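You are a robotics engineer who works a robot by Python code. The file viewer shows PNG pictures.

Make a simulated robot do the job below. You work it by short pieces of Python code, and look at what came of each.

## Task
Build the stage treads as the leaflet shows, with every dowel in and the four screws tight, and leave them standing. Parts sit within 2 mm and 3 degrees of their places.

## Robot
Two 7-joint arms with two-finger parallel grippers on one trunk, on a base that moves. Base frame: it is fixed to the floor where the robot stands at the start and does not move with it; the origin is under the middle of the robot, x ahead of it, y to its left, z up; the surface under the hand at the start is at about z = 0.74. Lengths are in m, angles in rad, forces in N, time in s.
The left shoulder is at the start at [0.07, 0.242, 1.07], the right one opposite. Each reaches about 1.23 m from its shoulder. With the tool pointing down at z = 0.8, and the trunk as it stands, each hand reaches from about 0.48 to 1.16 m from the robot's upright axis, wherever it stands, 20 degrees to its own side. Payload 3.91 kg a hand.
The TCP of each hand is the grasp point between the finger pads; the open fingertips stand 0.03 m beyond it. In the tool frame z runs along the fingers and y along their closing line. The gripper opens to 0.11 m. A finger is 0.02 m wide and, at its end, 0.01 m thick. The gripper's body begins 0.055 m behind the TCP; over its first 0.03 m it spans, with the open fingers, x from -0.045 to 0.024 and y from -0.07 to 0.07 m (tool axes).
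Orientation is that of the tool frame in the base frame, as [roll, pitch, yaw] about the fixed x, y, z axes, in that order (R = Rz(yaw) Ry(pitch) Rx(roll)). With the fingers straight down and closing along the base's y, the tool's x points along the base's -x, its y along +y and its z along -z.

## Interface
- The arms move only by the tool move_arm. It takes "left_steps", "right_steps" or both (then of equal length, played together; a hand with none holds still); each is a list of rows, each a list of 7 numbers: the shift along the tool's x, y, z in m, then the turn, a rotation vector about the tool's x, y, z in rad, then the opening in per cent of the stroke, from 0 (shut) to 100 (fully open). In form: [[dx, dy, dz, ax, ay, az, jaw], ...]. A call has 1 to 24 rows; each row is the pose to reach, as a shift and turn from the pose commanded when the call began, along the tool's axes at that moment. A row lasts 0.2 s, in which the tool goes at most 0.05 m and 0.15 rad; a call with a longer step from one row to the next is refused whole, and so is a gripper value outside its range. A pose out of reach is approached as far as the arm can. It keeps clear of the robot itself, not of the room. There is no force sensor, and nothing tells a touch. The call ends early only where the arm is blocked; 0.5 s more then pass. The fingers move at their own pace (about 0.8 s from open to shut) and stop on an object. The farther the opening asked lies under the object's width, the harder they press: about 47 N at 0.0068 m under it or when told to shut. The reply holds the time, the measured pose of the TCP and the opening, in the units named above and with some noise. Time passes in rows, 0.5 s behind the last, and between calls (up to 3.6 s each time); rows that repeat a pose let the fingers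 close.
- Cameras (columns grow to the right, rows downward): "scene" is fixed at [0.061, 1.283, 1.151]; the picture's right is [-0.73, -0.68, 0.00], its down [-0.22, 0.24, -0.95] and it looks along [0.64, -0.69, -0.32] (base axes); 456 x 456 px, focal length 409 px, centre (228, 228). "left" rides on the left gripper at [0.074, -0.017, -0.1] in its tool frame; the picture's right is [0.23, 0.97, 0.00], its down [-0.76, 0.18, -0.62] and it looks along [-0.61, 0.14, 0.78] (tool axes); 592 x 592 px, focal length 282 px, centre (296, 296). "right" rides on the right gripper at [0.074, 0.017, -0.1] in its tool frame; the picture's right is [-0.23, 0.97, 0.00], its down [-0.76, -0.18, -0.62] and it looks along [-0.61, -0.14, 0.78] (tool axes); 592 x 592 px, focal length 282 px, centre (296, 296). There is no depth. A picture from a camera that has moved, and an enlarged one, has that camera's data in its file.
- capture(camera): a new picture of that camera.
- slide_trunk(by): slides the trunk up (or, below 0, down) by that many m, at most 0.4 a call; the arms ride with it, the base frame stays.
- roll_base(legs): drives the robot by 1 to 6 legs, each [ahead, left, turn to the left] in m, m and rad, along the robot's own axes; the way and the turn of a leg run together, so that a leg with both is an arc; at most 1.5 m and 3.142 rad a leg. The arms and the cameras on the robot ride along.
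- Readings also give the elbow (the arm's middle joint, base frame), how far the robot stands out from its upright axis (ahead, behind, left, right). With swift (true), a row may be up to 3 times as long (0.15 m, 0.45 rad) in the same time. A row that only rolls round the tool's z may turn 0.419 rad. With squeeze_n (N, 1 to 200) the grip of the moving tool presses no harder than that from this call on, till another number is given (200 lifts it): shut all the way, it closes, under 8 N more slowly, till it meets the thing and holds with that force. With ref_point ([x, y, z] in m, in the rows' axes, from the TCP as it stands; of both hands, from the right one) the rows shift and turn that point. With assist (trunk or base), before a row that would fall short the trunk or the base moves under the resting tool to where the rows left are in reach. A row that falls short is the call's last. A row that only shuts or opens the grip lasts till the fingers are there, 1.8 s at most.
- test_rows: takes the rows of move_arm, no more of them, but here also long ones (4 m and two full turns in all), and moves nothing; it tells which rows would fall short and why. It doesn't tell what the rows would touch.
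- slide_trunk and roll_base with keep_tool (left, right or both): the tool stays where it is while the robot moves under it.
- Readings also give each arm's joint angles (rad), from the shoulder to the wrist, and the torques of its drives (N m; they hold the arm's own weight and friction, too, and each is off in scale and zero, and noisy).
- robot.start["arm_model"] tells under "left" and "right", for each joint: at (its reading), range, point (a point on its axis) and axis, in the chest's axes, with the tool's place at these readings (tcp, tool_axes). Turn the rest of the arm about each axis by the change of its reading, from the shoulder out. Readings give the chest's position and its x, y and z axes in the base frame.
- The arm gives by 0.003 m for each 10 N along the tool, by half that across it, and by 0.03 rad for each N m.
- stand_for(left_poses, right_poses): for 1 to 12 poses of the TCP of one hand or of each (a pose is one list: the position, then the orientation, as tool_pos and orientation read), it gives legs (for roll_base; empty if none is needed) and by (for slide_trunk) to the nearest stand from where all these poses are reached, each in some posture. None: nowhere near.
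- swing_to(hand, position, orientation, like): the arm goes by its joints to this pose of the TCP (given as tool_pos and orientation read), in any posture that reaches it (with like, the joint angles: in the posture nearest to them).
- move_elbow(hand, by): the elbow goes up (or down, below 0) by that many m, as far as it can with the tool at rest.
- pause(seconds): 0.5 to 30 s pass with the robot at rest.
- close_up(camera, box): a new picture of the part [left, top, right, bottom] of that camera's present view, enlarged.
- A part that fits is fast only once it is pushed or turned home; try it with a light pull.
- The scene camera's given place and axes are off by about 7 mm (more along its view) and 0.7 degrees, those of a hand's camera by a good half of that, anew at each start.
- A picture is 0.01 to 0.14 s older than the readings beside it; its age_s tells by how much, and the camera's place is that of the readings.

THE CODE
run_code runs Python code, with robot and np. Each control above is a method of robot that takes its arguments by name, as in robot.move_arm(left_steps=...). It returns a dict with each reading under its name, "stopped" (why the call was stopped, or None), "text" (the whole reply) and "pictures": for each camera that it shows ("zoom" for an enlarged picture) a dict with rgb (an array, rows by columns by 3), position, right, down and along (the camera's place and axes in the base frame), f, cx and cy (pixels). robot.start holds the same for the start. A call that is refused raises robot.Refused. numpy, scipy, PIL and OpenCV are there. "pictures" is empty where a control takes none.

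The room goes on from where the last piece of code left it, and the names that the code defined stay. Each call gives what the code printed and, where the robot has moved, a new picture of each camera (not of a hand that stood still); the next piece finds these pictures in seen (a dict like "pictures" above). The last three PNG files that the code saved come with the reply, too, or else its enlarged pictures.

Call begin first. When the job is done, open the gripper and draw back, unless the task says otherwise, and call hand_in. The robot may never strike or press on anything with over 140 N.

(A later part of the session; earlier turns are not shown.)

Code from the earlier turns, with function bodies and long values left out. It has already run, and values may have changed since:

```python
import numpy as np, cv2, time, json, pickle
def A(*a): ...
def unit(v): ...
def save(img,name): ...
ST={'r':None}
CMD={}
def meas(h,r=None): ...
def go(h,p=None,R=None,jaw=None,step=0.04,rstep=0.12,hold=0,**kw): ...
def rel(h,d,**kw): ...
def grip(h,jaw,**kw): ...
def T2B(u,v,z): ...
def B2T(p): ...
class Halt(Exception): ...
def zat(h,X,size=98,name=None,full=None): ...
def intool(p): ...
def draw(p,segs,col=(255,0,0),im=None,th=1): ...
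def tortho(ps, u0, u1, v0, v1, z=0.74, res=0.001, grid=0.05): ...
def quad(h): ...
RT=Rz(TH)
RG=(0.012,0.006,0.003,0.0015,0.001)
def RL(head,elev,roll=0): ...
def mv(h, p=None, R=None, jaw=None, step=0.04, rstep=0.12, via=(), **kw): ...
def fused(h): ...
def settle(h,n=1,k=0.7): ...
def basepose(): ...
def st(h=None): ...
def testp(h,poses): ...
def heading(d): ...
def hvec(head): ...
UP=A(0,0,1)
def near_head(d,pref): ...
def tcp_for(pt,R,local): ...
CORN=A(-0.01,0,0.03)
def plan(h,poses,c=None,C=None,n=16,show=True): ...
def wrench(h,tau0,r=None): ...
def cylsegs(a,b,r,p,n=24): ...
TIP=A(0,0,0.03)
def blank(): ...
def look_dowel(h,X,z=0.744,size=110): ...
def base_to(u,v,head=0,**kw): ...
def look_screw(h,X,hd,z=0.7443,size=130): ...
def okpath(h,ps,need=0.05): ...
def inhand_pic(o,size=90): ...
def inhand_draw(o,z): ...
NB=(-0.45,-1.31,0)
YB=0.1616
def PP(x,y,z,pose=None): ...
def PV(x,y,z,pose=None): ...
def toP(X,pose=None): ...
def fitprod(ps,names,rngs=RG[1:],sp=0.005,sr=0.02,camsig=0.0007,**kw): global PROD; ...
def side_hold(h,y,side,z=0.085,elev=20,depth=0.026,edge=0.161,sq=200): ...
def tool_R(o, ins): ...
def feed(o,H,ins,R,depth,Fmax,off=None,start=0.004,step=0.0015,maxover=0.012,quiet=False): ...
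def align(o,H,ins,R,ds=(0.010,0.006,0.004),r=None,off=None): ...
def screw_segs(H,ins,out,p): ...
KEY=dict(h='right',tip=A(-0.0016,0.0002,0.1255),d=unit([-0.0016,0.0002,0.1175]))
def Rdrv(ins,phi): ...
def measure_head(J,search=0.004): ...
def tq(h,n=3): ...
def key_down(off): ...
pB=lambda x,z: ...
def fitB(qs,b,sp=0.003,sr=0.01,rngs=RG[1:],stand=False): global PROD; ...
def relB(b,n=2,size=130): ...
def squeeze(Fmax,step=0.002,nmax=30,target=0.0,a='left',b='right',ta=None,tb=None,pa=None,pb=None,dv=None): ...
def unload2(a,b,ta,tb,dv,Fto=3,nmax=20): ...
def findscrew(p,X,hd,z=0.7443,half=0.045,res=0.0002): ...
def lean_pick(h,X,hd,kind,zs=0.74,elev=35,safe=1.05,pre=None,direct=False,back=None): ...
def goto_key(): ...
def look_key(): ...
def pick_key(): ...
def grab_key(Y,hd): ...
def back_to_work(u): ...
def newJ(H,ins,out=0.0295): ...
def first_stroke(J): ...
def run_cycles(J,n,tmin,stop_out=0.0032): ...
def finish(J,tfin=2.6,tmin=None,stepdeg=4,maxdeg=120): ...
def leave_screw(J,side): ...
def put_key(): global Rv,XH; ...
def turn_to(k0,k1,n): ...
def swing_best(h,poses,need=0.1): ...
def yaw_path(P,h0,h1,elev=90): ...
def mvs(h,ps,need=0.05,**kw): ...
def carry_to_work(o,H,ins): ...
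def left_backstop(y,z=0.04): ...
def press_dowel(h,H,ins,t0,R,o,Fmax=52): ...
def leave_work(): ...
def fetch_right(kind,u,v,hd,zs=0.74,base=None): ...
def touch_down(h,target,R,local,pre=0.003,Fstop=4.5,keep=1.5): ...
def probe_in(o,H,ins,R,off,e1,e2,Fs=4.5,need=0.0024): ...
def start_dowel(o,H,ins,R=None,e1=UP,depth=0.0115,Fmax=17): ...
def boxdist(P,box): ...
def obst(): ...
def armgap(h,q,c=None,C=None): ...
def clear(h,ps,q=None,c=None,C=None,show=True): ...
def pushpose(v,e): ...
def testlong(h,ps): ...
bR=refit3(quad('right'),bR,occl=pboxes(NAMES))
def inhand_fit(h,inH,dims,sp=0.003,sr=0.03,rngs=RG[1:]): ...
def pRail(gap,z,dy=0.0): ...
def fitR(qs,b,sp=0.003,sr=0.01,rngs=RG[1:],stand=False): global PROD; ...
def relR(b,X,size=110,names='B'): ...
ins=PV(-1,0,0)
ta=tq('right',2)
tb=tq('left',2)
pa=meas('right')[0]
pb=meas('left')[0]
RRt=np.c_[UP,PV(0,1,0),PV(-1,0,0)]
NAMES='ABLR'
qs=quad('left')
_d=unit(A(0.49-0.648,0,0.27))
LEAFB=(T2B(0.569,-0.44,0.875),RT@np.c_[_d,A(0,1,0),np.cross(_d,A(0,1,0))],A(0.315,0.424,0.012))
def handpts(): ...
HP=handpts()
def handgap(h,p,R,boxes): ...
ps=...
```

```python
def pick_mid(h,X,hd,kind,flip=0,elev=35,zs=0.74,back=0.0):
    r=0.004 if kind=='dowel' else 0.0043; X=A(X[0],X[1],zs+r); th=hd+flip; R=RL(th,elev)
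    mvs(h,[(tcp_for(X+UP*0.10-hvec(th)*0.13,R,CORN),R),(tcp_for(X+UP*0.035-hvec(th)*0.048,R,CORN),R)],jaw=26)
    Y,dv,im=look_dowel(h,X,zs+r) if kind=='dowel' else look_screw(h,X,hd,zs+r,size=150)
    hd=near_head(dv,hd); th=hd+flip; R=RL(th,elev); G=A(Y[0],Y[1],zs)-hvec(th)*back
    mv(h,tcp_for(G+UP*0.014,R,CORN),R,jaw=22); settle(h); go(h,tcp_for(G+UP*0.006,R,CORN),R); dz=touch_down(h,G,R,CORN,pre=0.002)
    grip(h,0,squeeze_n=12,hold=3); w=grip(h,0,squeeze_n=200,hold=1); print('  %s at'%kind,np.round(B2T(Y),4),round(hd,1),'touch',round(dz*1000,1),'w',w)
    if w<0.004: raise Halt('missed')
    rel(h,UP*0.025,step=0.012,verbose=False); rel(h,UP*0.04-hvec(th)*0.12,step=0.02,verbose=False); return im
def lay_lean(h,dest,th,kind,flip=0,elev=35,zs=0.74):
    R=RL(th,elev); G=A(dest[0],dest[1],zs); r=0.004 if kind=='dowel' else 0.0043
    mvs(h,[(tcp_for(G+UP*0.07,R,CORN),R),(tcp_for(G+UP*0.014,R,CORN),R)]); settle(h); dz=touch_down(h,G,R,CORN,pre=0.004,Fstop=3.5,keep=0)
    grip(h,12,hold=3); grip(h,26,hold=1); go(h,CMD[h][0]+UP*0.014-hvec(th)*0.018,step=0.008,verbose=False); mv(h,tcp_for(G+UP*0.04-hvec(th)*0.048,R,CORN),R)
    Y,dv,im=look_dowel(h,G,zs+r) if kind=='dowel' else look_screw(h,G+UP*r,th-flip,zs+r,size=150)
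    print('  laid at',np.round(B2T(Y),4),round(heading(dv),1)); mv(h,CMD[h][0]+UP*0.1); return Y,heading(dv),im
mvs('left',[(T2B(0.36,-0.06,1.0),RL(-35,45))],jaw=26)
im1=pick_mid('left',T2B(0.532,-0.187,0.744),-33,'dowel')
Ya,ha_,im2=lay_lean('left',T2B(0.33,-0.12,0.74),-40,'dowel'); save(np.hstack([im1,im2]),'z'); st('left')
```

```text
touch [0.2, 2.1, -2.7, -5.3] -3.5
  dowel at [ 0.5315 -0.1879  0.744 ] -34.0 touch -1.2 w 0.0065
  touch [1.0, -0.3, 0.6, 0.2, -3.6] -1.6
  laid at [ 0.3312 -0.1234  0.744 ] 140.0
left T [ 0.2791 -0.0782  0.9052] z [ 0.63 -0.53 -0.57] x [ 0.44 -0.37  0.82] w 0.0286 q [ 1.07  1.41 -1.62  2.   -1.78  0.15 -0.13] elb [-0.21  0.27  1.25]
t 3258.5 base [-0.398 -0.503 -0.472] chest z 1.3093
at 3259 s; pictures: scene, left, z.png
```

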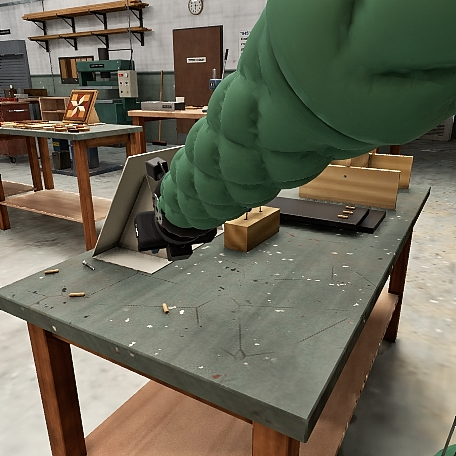

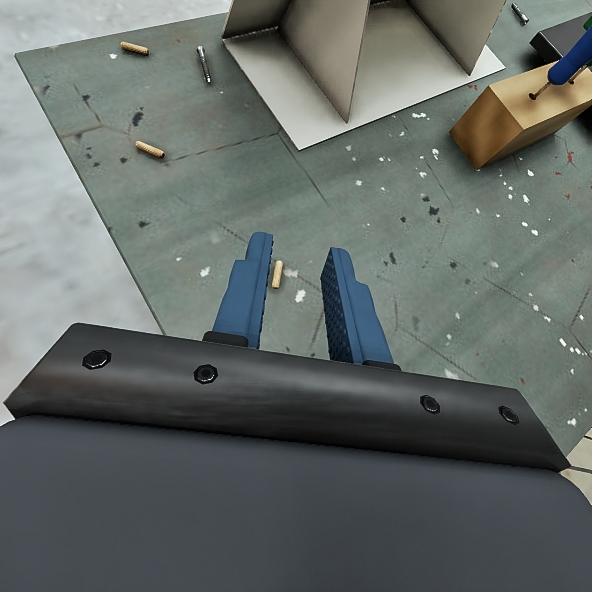

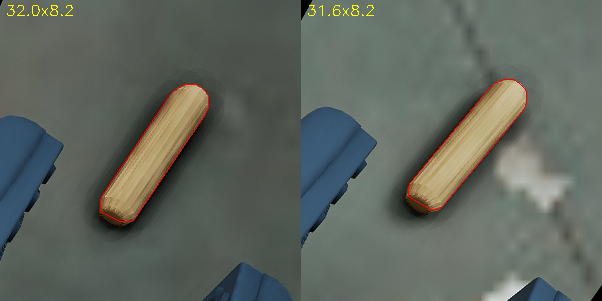

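```python
R=RL(-15,35); p=tcp_for(T2B(0.611,-0.1835,0.74),R,CORN); print(testp('left',[(p+UP*0.1-hvec(-15)*0.13,R),(p,R)]))
im1=pick_mid('left',T2B(0.611,-0.1835,0.744),165,'screw',flip=-180,back=-0.003); st('left')
ps=[(T2B(0.30,-0.12,0.90),RL(-35,35)),(T2B(0.18,-0.22,0.90),RL(-70,35)),(T2B(0.13,-0.42,0.86),RL(-105,35))]; print(testlong('left',ps))
mvs('left',ps,step=0.03,rstep=0.08)
Y4,h4,im2=lay_lean('left',T2B(0.13,-0.46,0.74),-105,'screw',flip=-180); save(np.hstack([im1,im2]),'z'); st('left')
```

```text
every row is in reach
  touch [-1.2, -0.3, -1.3, -2.6, -3.7, -5.7] -7.2
  screw at [ 0.6076 -0.1834  0.7443] 164.1 touch -3.1 w 0.0053
left T [ 0.4773 -0.1458  0.8297] z [ 0.79 -0.23 -0.57] x [ 0.54 -0.16  0.82] w 0.0049 q [ 0.7   0.95 -1.07  1.66 -2.7   0.51  0.77] elb [-0.09  0.16  1.06]
t 3274.7 base [-0.398 -0.503 -0.529] chest z 1.3092
every row is in reach
  touch [-1.7, -1.9, -0.9, -1.2, -4.5] -1.9
  laid at [ 0.1313 -0.4588  0.7443] 75.8
left T [ 0.148  -0.3943  0.9044] z [-0.21 -0.79 -0.57] x [-0.15 -0.55  0.82] w 0.029 q [ 1.04  1.02 -1.57  2.09 -1.13  0.72 -1.22] elb [-0.05  0.18  1.15]
t 3291.7 base [-0.398 -0.503 -0.472] chest z 1.3093
at 3292 s; pictures: scene, left, z.png
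```

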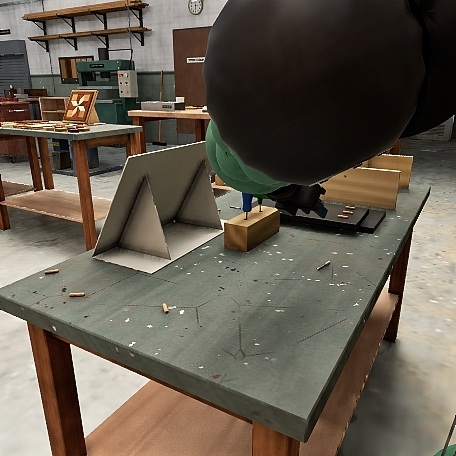

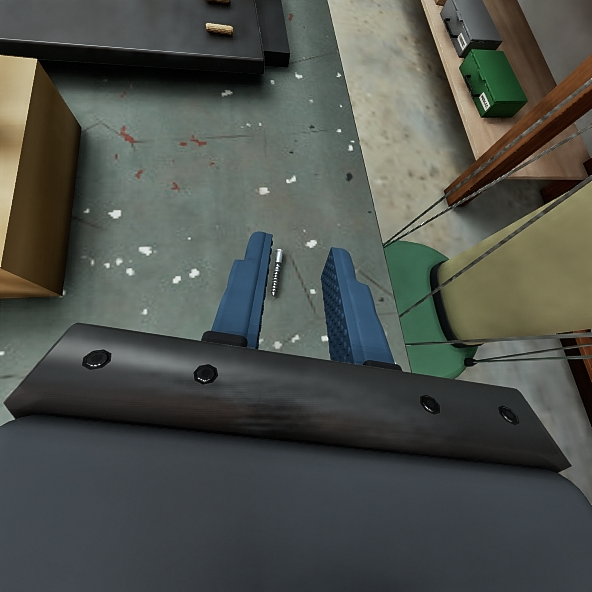

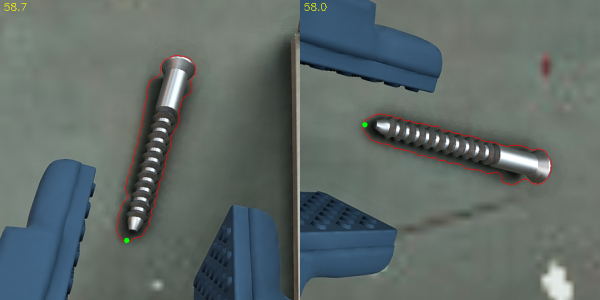

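```python
mvs('left',[(T2B(0.15,-0.30,1.05),RL(-90,35)),(T2B(0.17,-0.02,1.22),RL(-70,40))])
def pick_top(h,X,hd,kind,flip=0,zs=0.74,along=0.0,high=0.16):
    # tool down; tool heading = hd+flip; the fingertips' centre goes `along` from the part's centre, in the tool's heading
    r=0.004 if kind=='dowel' else 0.0043; X=A(X[0],X[1],zs+r); th=hd+flip; R=RL(th,90)
    mvs(h,[(tcp_for(X+UP*high,R,TIP),R),(tcp_for(X+UP*0.055-hvec(th)*0.03,R,TIP),R)],jaw=26)
    Y,dv,im=look_dowel(h,X,zs+r) if kind=='dowel' else look_screw(h,X,hd,zs+r,size=140)
    hd=near_head(dv,hd); th=hd+flip; R=RL(th,90); G=A(Y[0],Y[1],zs)+hvec(th)*along
    mv(h,tcp_for(G+UP*0.016,R,TIP),R,jaw=22); settle(h); go(h,tcp_for(G+UP*0.007,R,TIP),R,verbose=False); settle(h,k=0.5); dz=touch_down(h,G,R,TIP,pre=0.002)
    P,Rm=fused(h); ax=(Y-(P+Rm@TIP))@hvec(th)
    grip(h,0,squeeze_n=12,hold=3); w=grip(h,0,squeeze_n=200,hold=1); print('  %s at'%kind,np.round(B2T(Y),4),round(hd,1),'touch',round(dz*1000,1),'w',w,'ax %.1f'%(ax*1000))
    if w<0.004: raise Halt('missed')
    rel(h,UP*0.06,step=0.012,verbose=False); return im,ax
def lay_top(h,dest,th,kind,flip=0,zs=0.74):
    R=RL(th,90); G=A(dest[0],dest[1],zs); r=0.004 if kind=='dowel' else 0.0043
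    mvs(h,[(tcp_for(G+UP*0.07,R,TIP),R),(tcp_for(G+UP*0.014,R,TIP),R)]); settle(h); dz=touch_down(h,G,R,TIP,pre=0.004,Fstop=3.5,keep=0)
    grip(h,12,hold=3); grip(h,26,hold=1); go(h,CMD[h][0]+UP*0.02,step=0.008,verbose=False); mv(h,tcp_for(G+UP*0.06-hvec(th)*0.03,R,TIP),R)
    Y,dv,im=look_dowel(h,G,zs+r) if kind=='dowel' else look_screw(h,G+UP*r,th-flip,zs+r,size=140)
    print('  laid at',np.round(B2T(Y),4),round(heading(dv),1)); mv(h,CMD[h][0]+UP*0.1); return Y,heading(dv),im
R=RL(-12,90); X=T2B(0.552,-0.788,0.744)
ps=[(T2B(0.35,-0.85,1.2),RL(40,90)),(T2B(0.53,-0.80,1.1),R),(tcp_for(X,R,TIP),R)]; clear('right',ps); print(handgap('right',*ps[-1],[LEAFB]),testlong('right',ps))
mvs('right',ps[:2]); st('right')
im1,ax=pick_top('right',X,-12,'screw',along=-0.004); print(armgap('right',ST['r']['right_joint angles'])); save(im1,'z')
```

```text
reach 3 / 3 margin [0.26, 0.49, 0.8] gap [(0.28, 'A'), (0.24, 'A'), (0.08, 'leaf')]
[0.067, 0.085, 0.141] every row is in reach
right T [ 0.53   -0.7992  1.1003] z [-0. -0. -1.] x [ 0.98 -0.21 -0.  ] w 0.0661 q [ 1.33  0.68 -1.19  1.37 -1.81  1.74  0.83] elb [ 0.1  -1.06  1.22]
t 3301.1 base [-0.398 -0.503 -0.529] chest z 1.31
  touch [-1.5, -1.7, 1.7, -2.5, -5.1] -3.9
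  screw at [ 0.5548 -0.784   0.7443] -13.3 touch -2.2 w 0.0057 ax 5.2
(np.float64(0.08015901004096287), 'A')
at 3315 s; pictures: scene, right, left, z.png
```

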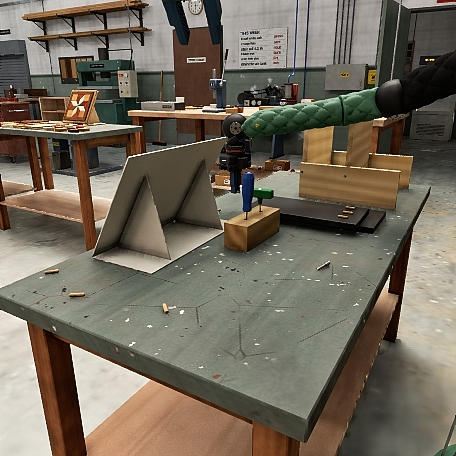

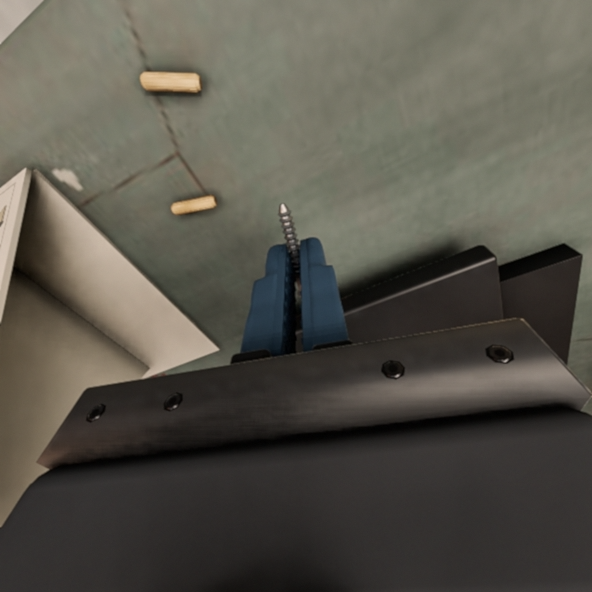

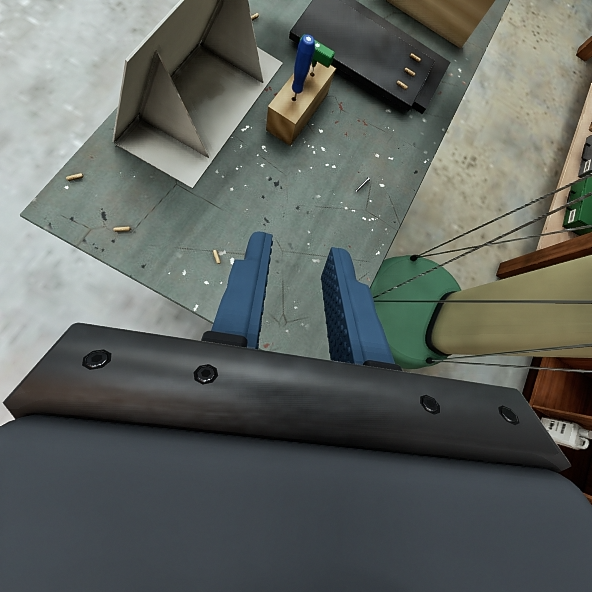

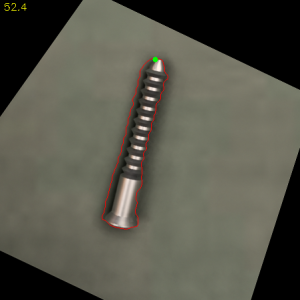

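```python
mvs('right',[(T2B(0.55,-0.79,1.1),RL(-13,90)),(T2B(0.25,-0.70,1.1),RL(60,90))])
base_to(-0.50,-0.22,0)
Y3,h3,im2=lay_top('right',T2B(0.13,-0.33,0.74),75,'screw'); st('right')
R=RL(75.8,35); X=T2B(0.131,-0.462,0.7443)
ps=[(T2B(0.12,-0.45,0.98),RL(75,60)),(tcp_for(X+UP*0.08-hvec(75)*0.05,R,CORN),R)]; clear('right',ps); mvs('right',ps)
o=lean_pick('right',X,75.8,'screw',direct=True); mv('right',CMD['right'][0]+UP*0.12); o['tip']=o['tip']+A(0,0.0005,0)
z=inhand_pic(o,120); save(np.hstack([inhand_draw(o,z),cv2.resize(o['im'],(592,592))]),'z'); st('right')
```

```text
base [-0.5   -0.209 -0.93 ]
  touch [-2.0, -1.5, -1.3, -2.0, 2.0, -3.9] -0.5
  laid at [ 0.1313 -0.3234  0.7443] 75.0
right T [ 0.1212 -0.3575  0.9314] z [-0. -0. -1.] x [ 0.26  0.97 -0.  ] w 0.0283 q [ 1.08  0.81 -1.38  2.09 -1.95  1.58 -0.07] elb [-0.08 -0.82  1.13]
t 3335.9 base [-0.5   -0.209 -0.93 ] chest z 1.3116
  reach 2 / 2 margin [0.37, 0.6] gap [(0.25, 'drv'), (0.2, 'drv')]
  touch [0.7, -4.1, -8.0] -0.5
  screw at [ 0.1307 -0.4614  0.7443] 75.9 touch 0.4 w 0.0054 ax 11.2
right T [ 0.1232 -0.4904  0.9364] z [ 0.2   0.79 -0.58] x [0.14 0.56 0.82] w 0.0053 q [ 0.7   1.24 -1.1   2.04 -1.18  0.65 -1.03] elb [-0.29 -0.95  1.17]
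t 3354.0 base [-0.5   -0.209 -0.93 ] chest z 1.3106
at 3354 s; pictures: scene, right, left, z.png
```

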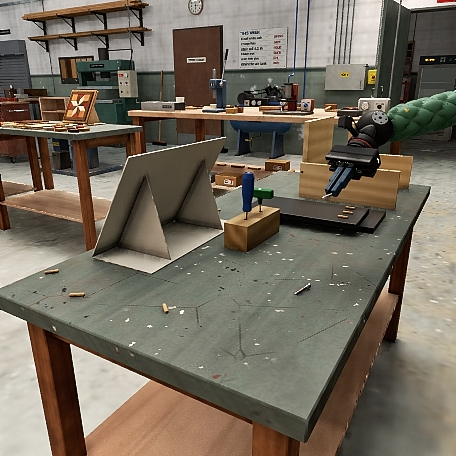

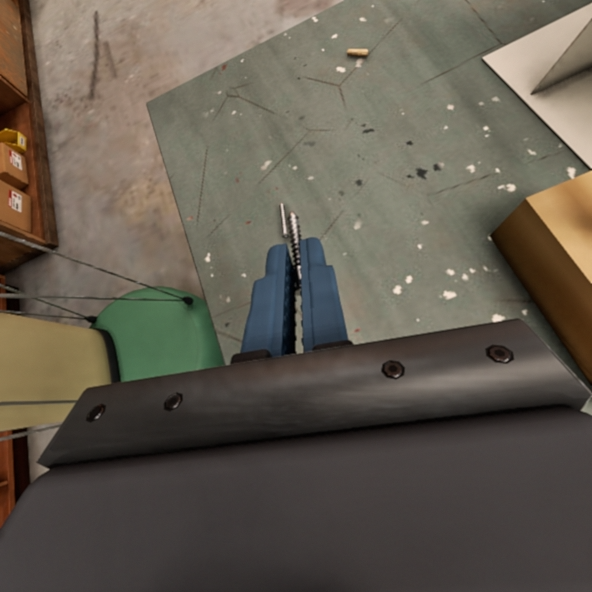

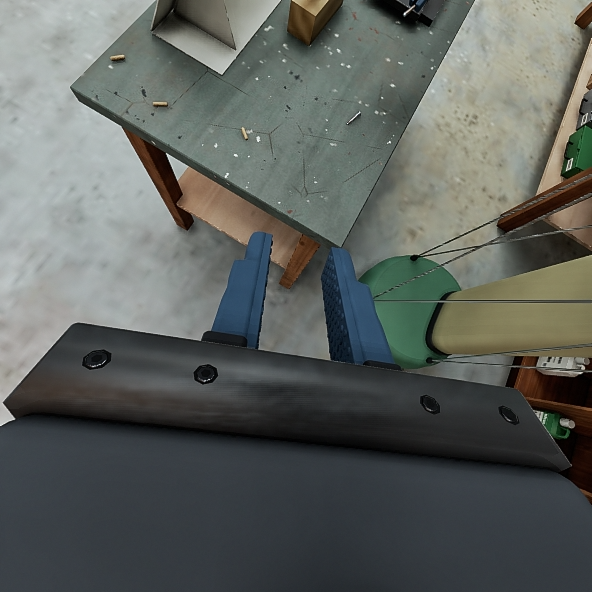

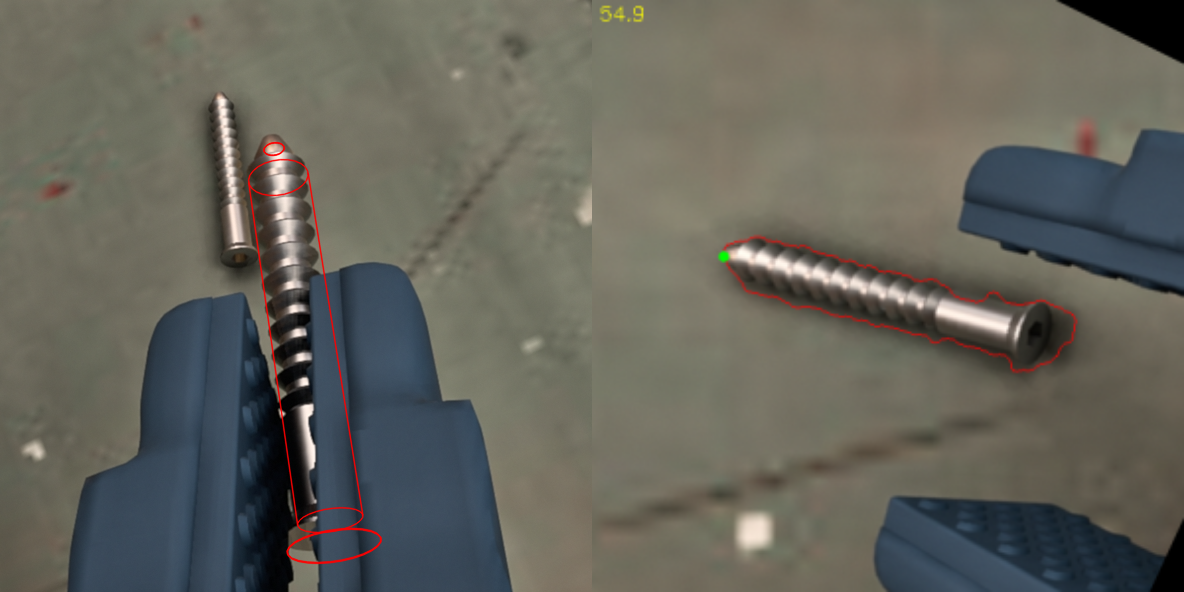

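```python
def carry2(o,H,ins):
    R=tool_R(o,ins); bu,bv,bh=basepose()
    mvs('right',[(A(*CMD['right'][0][:2],1.1),CMD['right'][1]),(T2B(bu+0.66,bv-0.37,1.2),RL(85,35))]); st('right')
    base_to(-0.46,-0.55,0); base_to(*NB)
    mvs('right',[(tcp_for(H-ins*0.14+UP*0.08,R,o['tip']),R)]); fitprod(quad('left')+quad('right'),NAMES)
def start_screw(o,y):
    ins=PV(-1,0,0); H=PP(0.179,y,0.098); R=tool_R(o,ins)
    mv('right',tcp_for(H-ins*0.03,R,o['tip']),R); settle('right'); fitprod(quad('left')+quad('right'),NAMES); H=PP(0.179,y,0.098); H=H+PV(0,-0.0003,0)
    off,z=align(o,H,ins,R,ds=(0.016,0.012,0.009,0.007))
    im=draw(z0:=zat('right',H,70),cylsegs(H,H+ins*1e-6,0.0055,z0),(0,255,0),im=inhand_draw(o,intool(z0)))
    dep,f,off,t0=feed(o,H,ins,R,0.0235,5.5,off=off,step=0.0015)
    z=zat('right',H,110); save(np.hstack([im,inhand_draw(o,intool(z))]),'z'); return dep
def drop_screw(y):
    ins=PV(-1,0,0); rel('right',-ins*0.0008,verbose=False)
    grip('right',14,hold=3,verbose=False); grip('right',28,hold=1,verbose=False); go('right',CMD['right'][0]+UP*0.014-ins*0.022,step=0.008); mv('right',CMD['right'][0]+UP*0.02-ins*0.02)
    fitprod(quad('left')+quad('right'),NAMES); H=PP(0.179,y,0.098); ins=PV(-1,0,0)
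    z=zat('right',H-ins*0.015,130); save(draw(z,screw_segs(H,ins,0.0295,z)),'z2')
o['tip']=o['tip']+o['d']*0.0008
carry2(o,PP(0.179,0,0.098),PV(-1,0,0)); dep=start_screw(o,0.0)
```

```text
right T [ 0.1601 -0.5788  1.2006] z [ 0.07  0.82 -0.57] x [0.05 0.57 0.82] w 0.0053 q [ 1.    1.33 -0.91  1.96 -0.86  1.14 -1.04] elb [-0.29 -0.97  1.24]
t 3357.3 base [-0.5   -0.209 -0.93 ] chest z 1.3085
base [-0.46  -0.549 -0.644]
base [-0.453 -1.32  -0.587]
  prod moved [-0.5  1.2] -0.05 at [ 0.2501 -1.2255] -89.19
  prod moved [-0.5  0.4] 0.0 at [ 0.2496 -1.2251] -89.19
  align 0.016 1.0 [0. 0. 0.] [0.16 0.   1.28]
  align 0.012 1.0 [0. 0. 0.] [ 0.47  0.01 -0.23]
  align 0.009 1.0 [0. 0. 0.] [ 1.05  0.01 -0.71]
  align 0.007 1.0 [0. 0. 0.] [ 0.39  0.01 -0.71]
  feed -2.5:-1.8/3N/1 -1.0:-1.1/2N/3 0.5:0.6/1N/1 2.0:1.8/2N/0 3.5:4.4/2N/0 5.0:5.0/3N/3 6.5:6.3/4N/1 8.0:8.7/2N/3 9.5:8.7/6N/3
at 3378 s; pictures: scene, right, left, z.png
```

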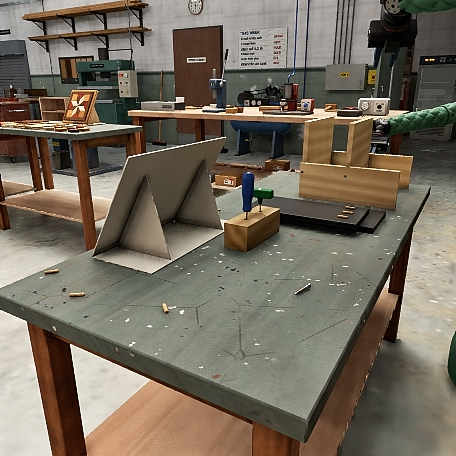

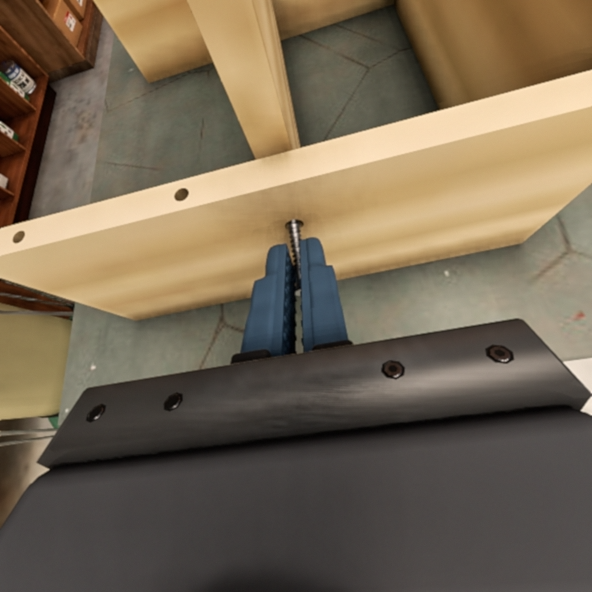

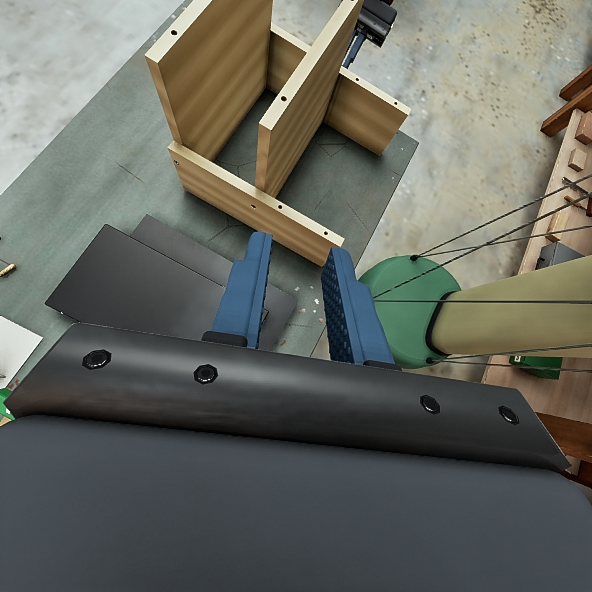

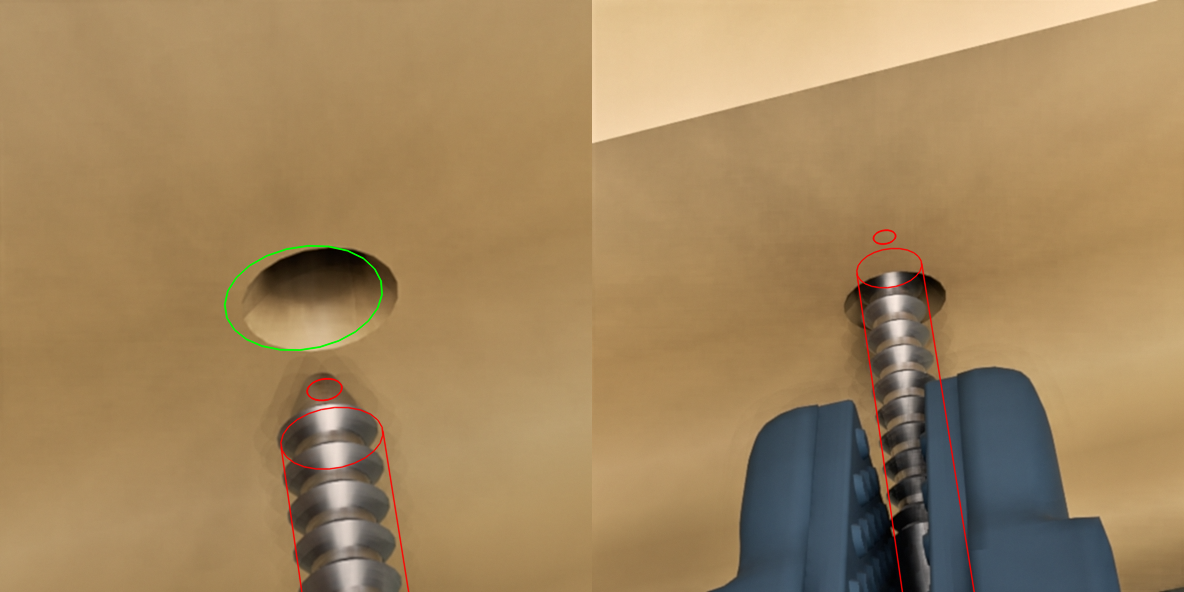

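```python
def feed_on(o,H,ins,Fmax=6.5,depth=0.0235):
    h=o['h']; iT=RT.T@ins; rel(h,-ins*0.0015,verbose=False); t0=tq(h,3); log=[]
    for i in range(22):
        rel(h,ins*0.0013,verbose=False); F=wrench(h,t0); f=F@iT; P,Rm=meas(h); e=(P+Rm@o['tip']-H)@ins
        if f>Fmax: go(h,verbose=False); f=(f+wrench(h,t0)@iT)/2
        log.append('%.1f/%.0f/%.0f'%(e*1000,f,np.linalg.norm(F-iT*(F@iT))))
        if f>Fmax or e>depth: break
    print(' '.join(log)); z=zat(h,H,110); save(inhand_draw(o,intool(z)),'z'); return e
dep=feed_on(o,PP(0.179,0,0.098),PV(-1,0,0))
```

```text
9.7/0/2 11.4/2/1 11.9/4/1 11.5/6/3 14.7/2/2 15.4/4/2 16.2/4/2 19.6/6/3 20.1/3/4 20.1/6/1 19.6/11/2
at 3385 s; pictures: scene, right, z.png
```

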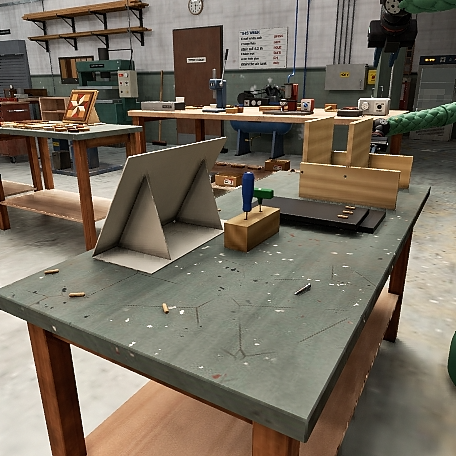

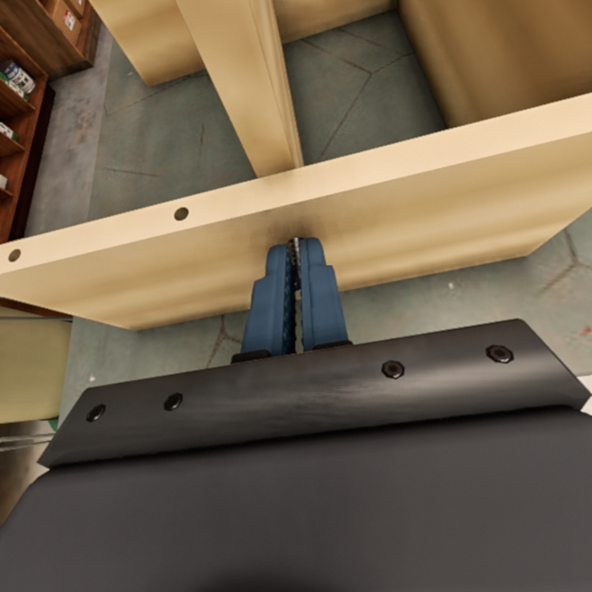

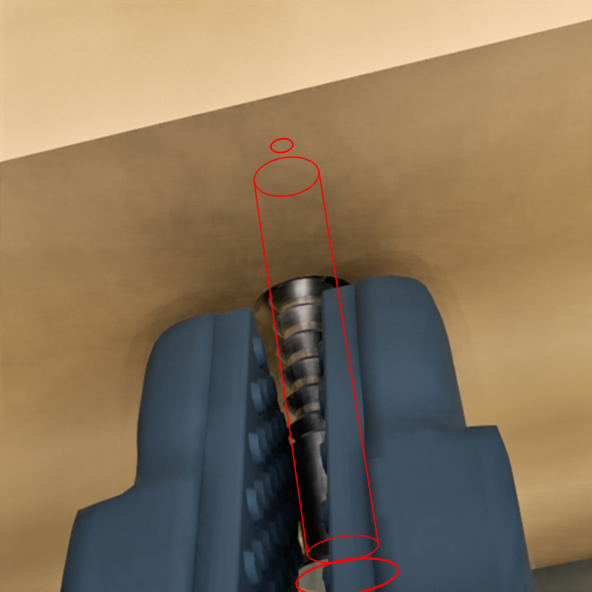

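```python
rel('right',PV(0.001,0,0),verbose=False); drop_screw(0.0)
mv('right',CMD['right'][0]+hvec(-90)*0.08+UP*0.08); mvs('right',[(T2B(0.2,-1.66,1.22),RL(85,40))])
base_to(-0.46,-0.55,0); base_to(-0.50,-0.15,0)
R=RL(75,35); X=Y3
ps=[(T2B(0.13,-0.40,1.0),RL(75,40)),(tcp_for(X+UP*0.08-hvec(75)*0.05,R,CORN),R)]; clear('right',ps); mvs('right',ps)
o=lean_pick('right',X,75,'screw',direct=True); mv('right',CMD['right'][0]+UP*0.12); o['tip']=o['tip']+A(0,0.0005,0)+o['d']*0.0008
z=inhand_pic(o,120); save(np.hstack([inhand_draw(o,z),cv2.resize(o['im'],(592,592))]),'z')
```

```text
prod moved [0.2 0.4] -0.06 at [ 0.2498 -1.2247] -89.24
base [-0.455 -0.551 -1.503]
base [-0.494 -0.158 -0.357]
  reach 2 / 2 margin [0.38, 0.51] gap [(0.23, 'drv'), (0.19, 'drv')]
  touch [2.0, -0.1, -3.9, -5.1] -2.9
  screw at [ 0.1311 -0.3262  0.7443] 75.8 touch -1.2 w 0.0061 ax 12.2
at 3419 s; pictures: scene, right, left, z2.png, z.png
```

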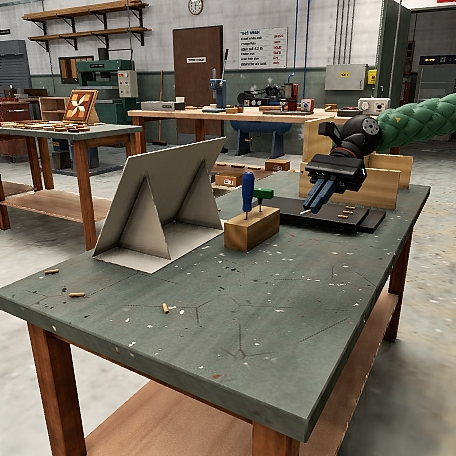

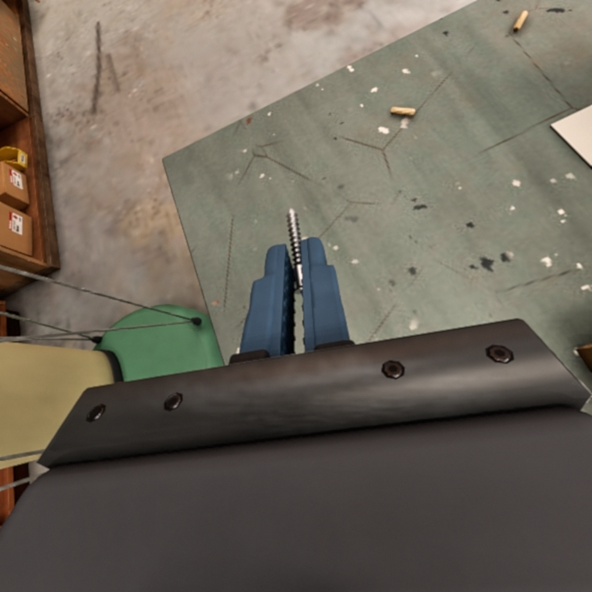

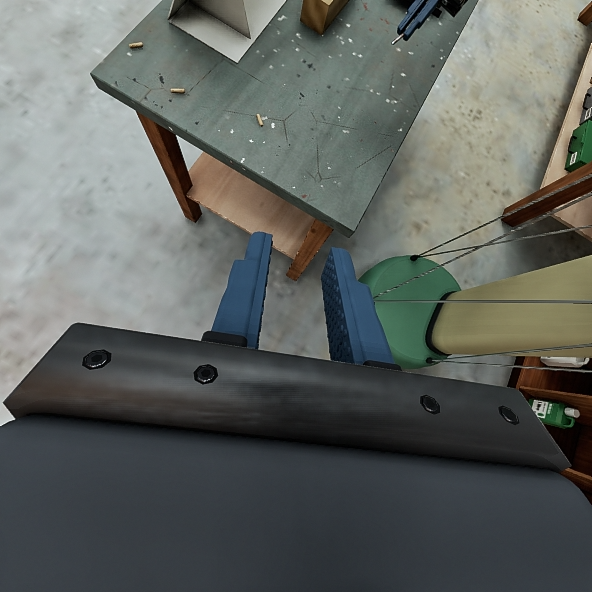

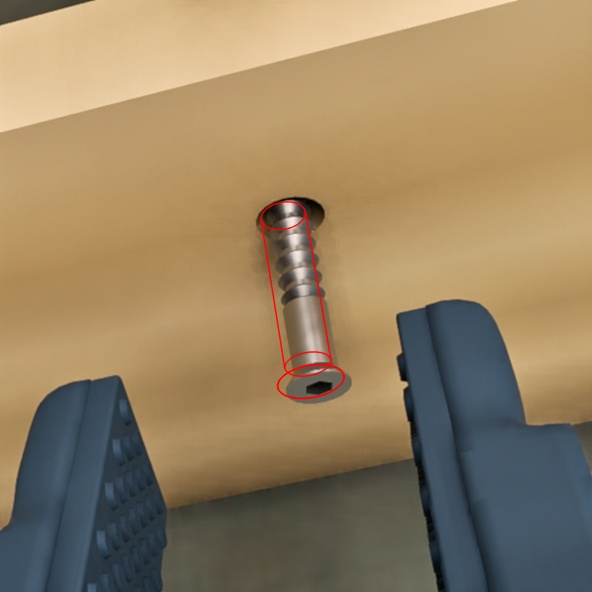

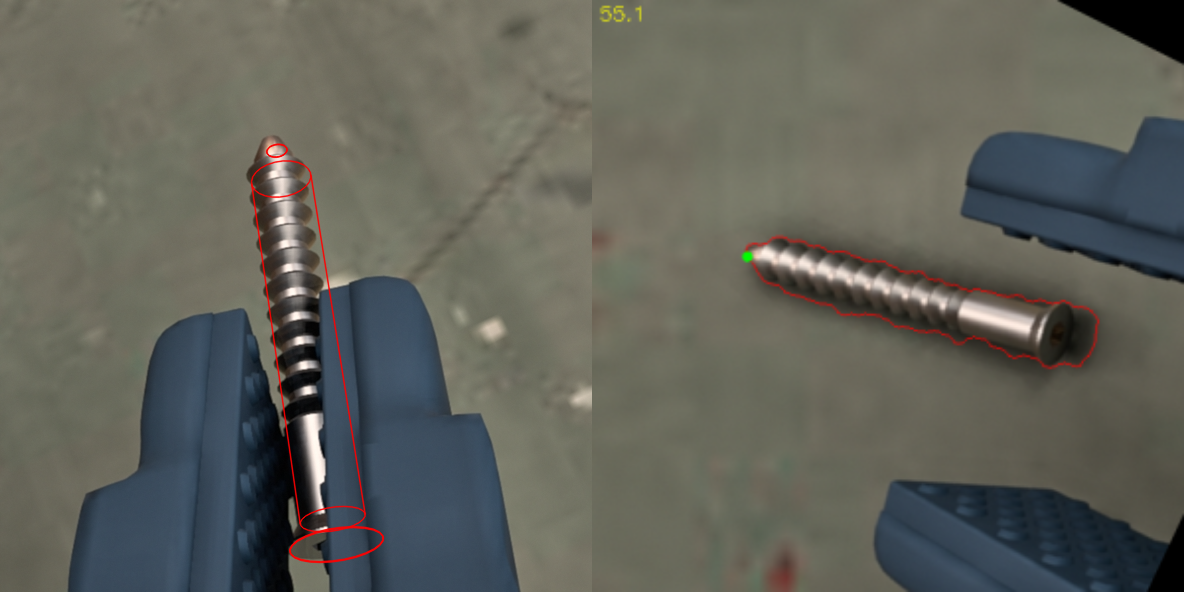

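```python
o['tip']=o['tip']+o['d']*0.0008+A(0,-0.0004,0)
carry2(o,PP(0.179,YB,0.098),PV(-1,0,0)); dep=start_screw(o,YB)
if dep<0.019: dep=feed_on(o,PP(0.179,YB,0.098),PV(-1,0,0))
```

```text
right T [ 0.1661 -0.5287  1.1982] z [ 0.07  0.82 -0.57] x [0.05 0.57 0.82] w 0.0061 q [ 1.01  1.34 -0.92  1.97 -0.85  1.13 -1.04] elb [-0.29 -0.92  1.25]
t 3422.8 base [-0.494 -0.158 -0.357] chest z 1.3077
base [-0.455 -0.555 -0.587]
base [-0.443 -1.305  0.445]
  prod moved [0.5 0. ] 0.08 at [ 0.2503 -1.2247] -89.17
  prod moved [-0.   0.3] -0.01 at [ 0.2503 -1.2244] -89.18
  align 0.016 1.0 [0. 0. 0.] [-0.99 -0.01 -0.11]
  align 0.012 1.0 [0. 0. 0.] [-0.12 -0.   -0.33]
  align 0.009 1.0 [0. 0. 0.] [-0.03 -0.   -0.44]
  align 0.007 1.0 [0. 0. 0.] [ 0.65  0.01 -0.74]
  feed -2.5:-2.4/-1N/2 -1.0:-2.2/1N/1 0.5:0.4/1N/2 2.0:1.0/0N/1 3.5:3.7/2N/1 5.0:4.3/2N/2 6.5:5.3/3N/1 8.0:5.4/3N/3 9.5:5.7/9N/3
7.4/3/2 10.0/1/1 10.4/3/2 12.3/2/2 16.5/-1/1 16.7/2/5 17.8/1/2 17.1/3/2 19.3/2/3 19.9/1/3 20.3/3/1 21.7/5/1 21.7/9/2
at 3451 s; pictures: scene, right, left, z.png
```

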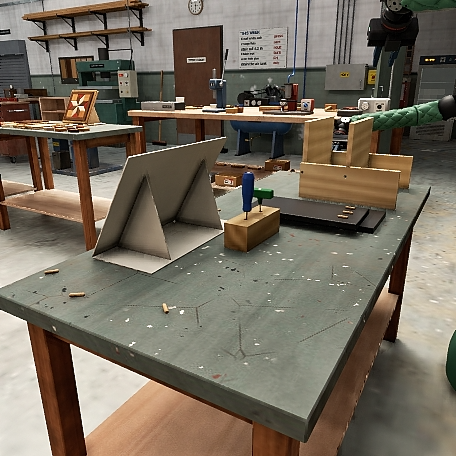

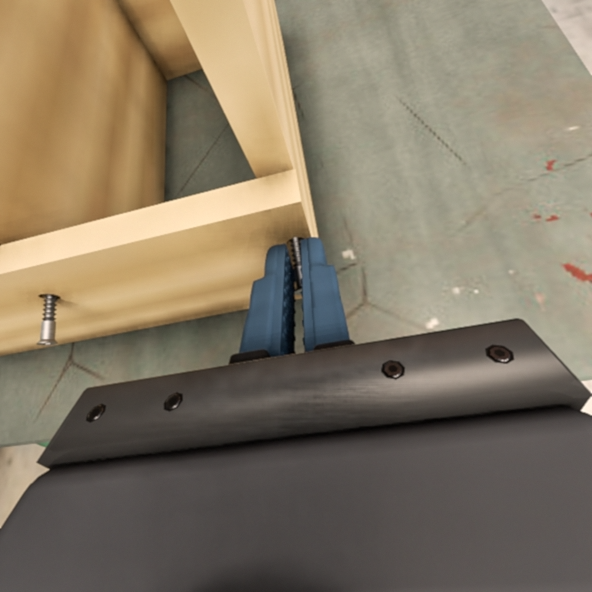

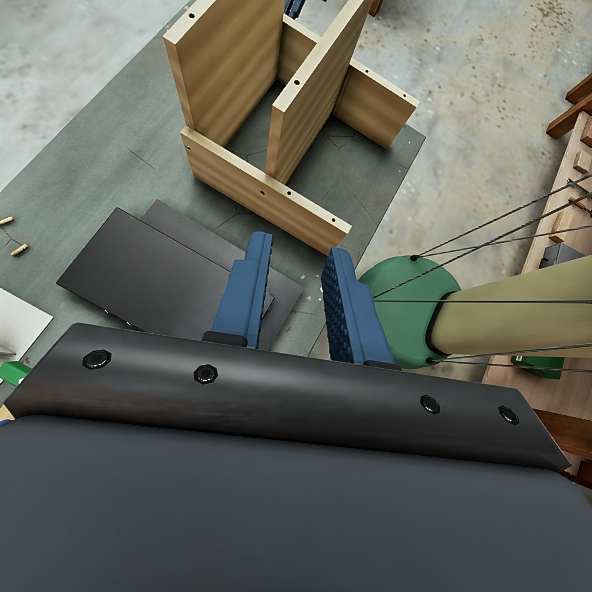

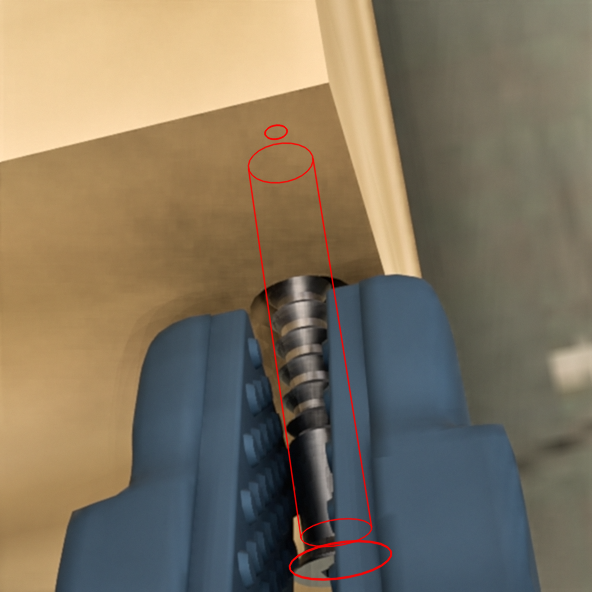

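```python
rel('right',PV(0.001,0,0),verbose=False); drop_screw(YB)
mv('right',CMD['right'][0]+hvec(-90)*0.10+UP*0.08)
mvs('right',[(T2B(0.25,-1.66,1.10),RL(90,40)),(T2B(0.22,-1.60,1.23),RL(90,75)),(T2B(0.2,-1.50,1.23),RL(90,90))],jaw=95); st('right')
base_to(-0.477,-0.446,0); Y,hd,im=pick_key(); print(armgap('right',ST['r']['right_joint angles'])); im2=grab_key(Y,hd); save(np.hstack([cv2.resize(im,(592,592)),im2]),'z')
```

```text
prod moved [0.2 0. ] 0.01 at [ 0.2505 -1.2244] -89.17
right T [ 0.2002 -1.4997  1.2294] z [-0. -0. -1.] x [-0.  1. -0.] w 0.105 q [ 1.5   0.9  -1.25  2.11 -1.47  1.82 -0.35] elb [-0.01 -1.94  1.29]
t 3462.7 base [-0.443 -1.305  0.445] chest z 1.3068
base [-0.477 -0.459  0.216]
key [ 0.3627 -0.5879  0.8746] 0.7
(np.float64(0.11028486142435867), 'leaf')
w 0.0753
0.899186372756958 [  2.4   1.  125.3] [ 0.3  0.1 -3.5]
at 3484 s; pictures: scene, right, left, z2.png, z.png
```

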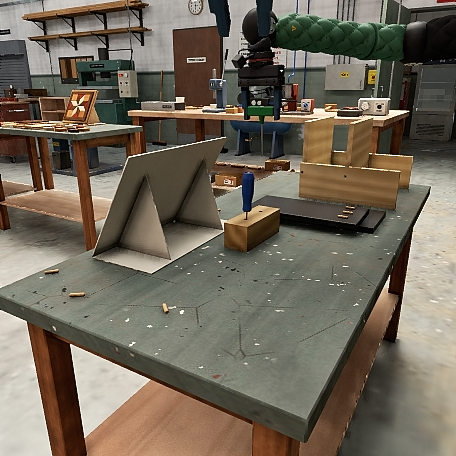

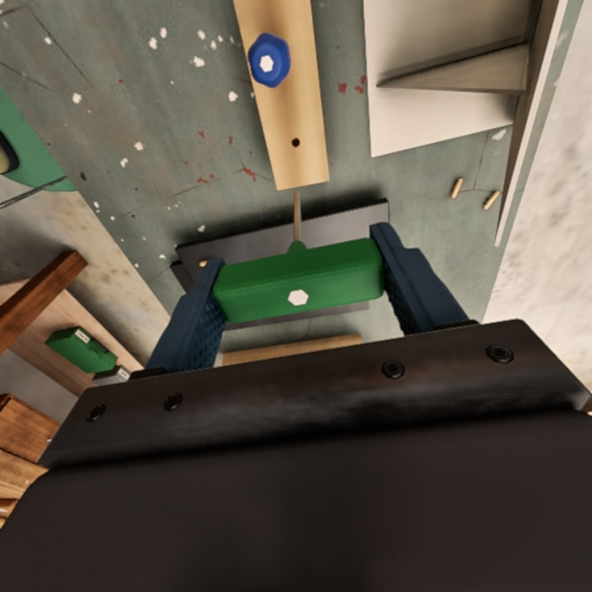

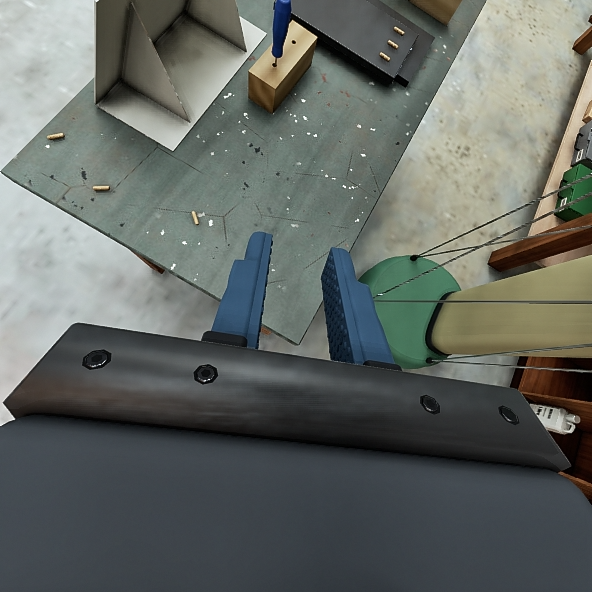

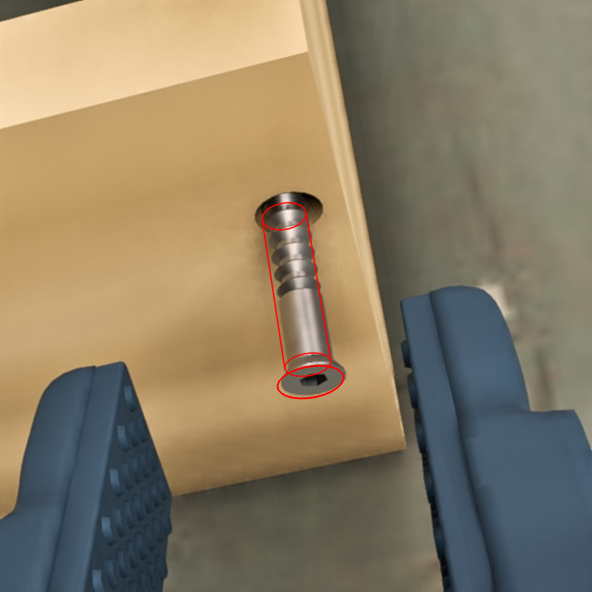

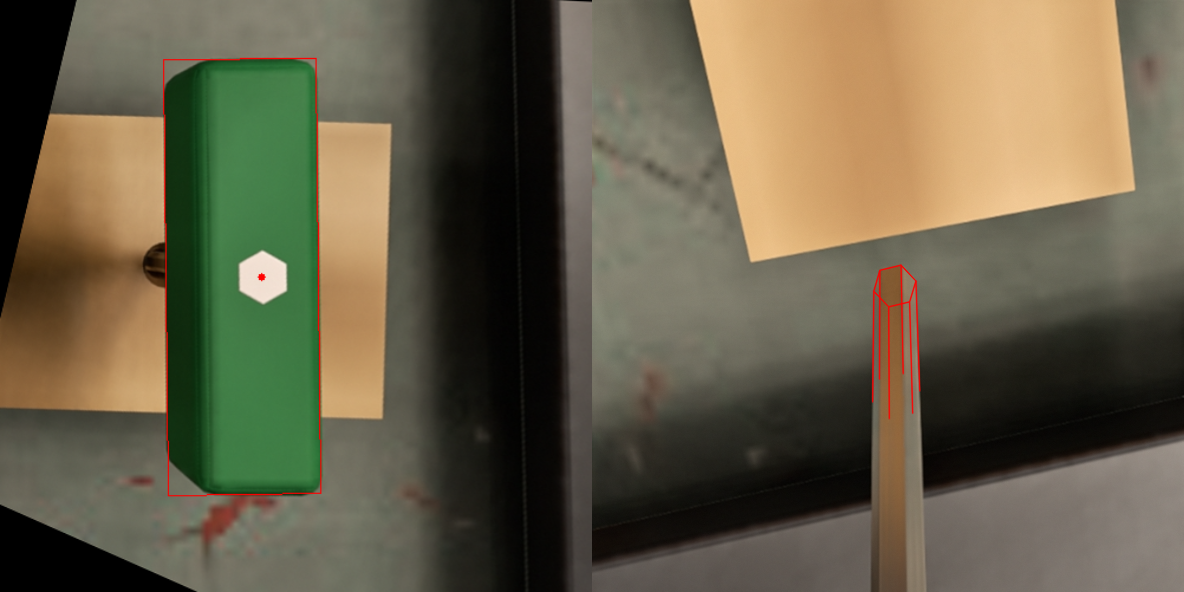

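```python
back_to_work(0.25)
mvs('left',[(PP(-0.161-0.12,0,0.30),RL(heading(PV(1,0,0)),20))],jaw=45)
fitprod(quad('left')+quad('right'),NAMES); side_hold('left',0,-1,z=0.19)
fitprod(quad('left')+quad('right'),NAMES); st()
def setup_screw(y):
    ins=PV(-1,0,0); H=PP(0.179,y,0.098); R=Rdrv(ins,0); mv('right',tcp_for(H-ins*0.075,R,KEY['tip']),R)
    J=newJ(H,ins); print('range',round(J['lo']),round(J['hi'])); measure_head(J); J['trust']=0.5
    print('head',np.round((toP(J['Hd'])-A(0.179,y,0.098))*1000,1),'ang %.0f'%J['ang'],J['outs'],J['phi']); save(J['ims'],'z'); return J
J=setup_screw(0.0); st('right')
```

```text
base [-0.451 -1.319  0.388]
True every row is in reach
  prod moved [-1.2  0. ] 0.07 at [ 0.2493 -1.2244] -89.1
  hold 0.0179 [0.3 0.1 0.1]
  prod moved [ 1.  -1.6] 0.23 at [ 0.2503 -1.226 ] -88.87
left T [ 0.2475 -1.0893  0.9301] z [ 0.02 -0.94 -0.34] x [-0.   -0.34  0.94] w 0.0179 q [ 1.02  1.07 -1.45  1.79 -0.54  0.76 -1.66] elb [-0.14 -0.61  1.16]
right T [ 0.2515 -1.6212  0.8394] z [0.01 1.   0.  ] x [ 0. -0.  1.] w 0.0753 q [ 0.65  1.   -1.17  1.49 -0.22  1.12 -2.05] elb [-0.17 -2.    1.06]
t 3514.8 base [-0.451 -1.319  0.388] chest z 1.3069
range -47 279
head [29.4 -1.3 -2.8] ang 12 [(np.float64(37.3), 0.31), (np.float64(21.5), 0.27), (np.float64(37.3), 0.32)] 0
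right T [ 0.2561 -1.5837  0.8345] z [-0.03  1.   -0.01] x [0.   0.01 1.  ] w 0.0753 q [ 0.69  0.96 -1.2   1.5  -0.26  1.1  -2.03] elb [-0.15 -1.98  1.05]
t 3524.3 base [-0.451 -1.319  0.388] chest z 1.3047
at 3524 s; pictures: scene, right, left, z.png
```

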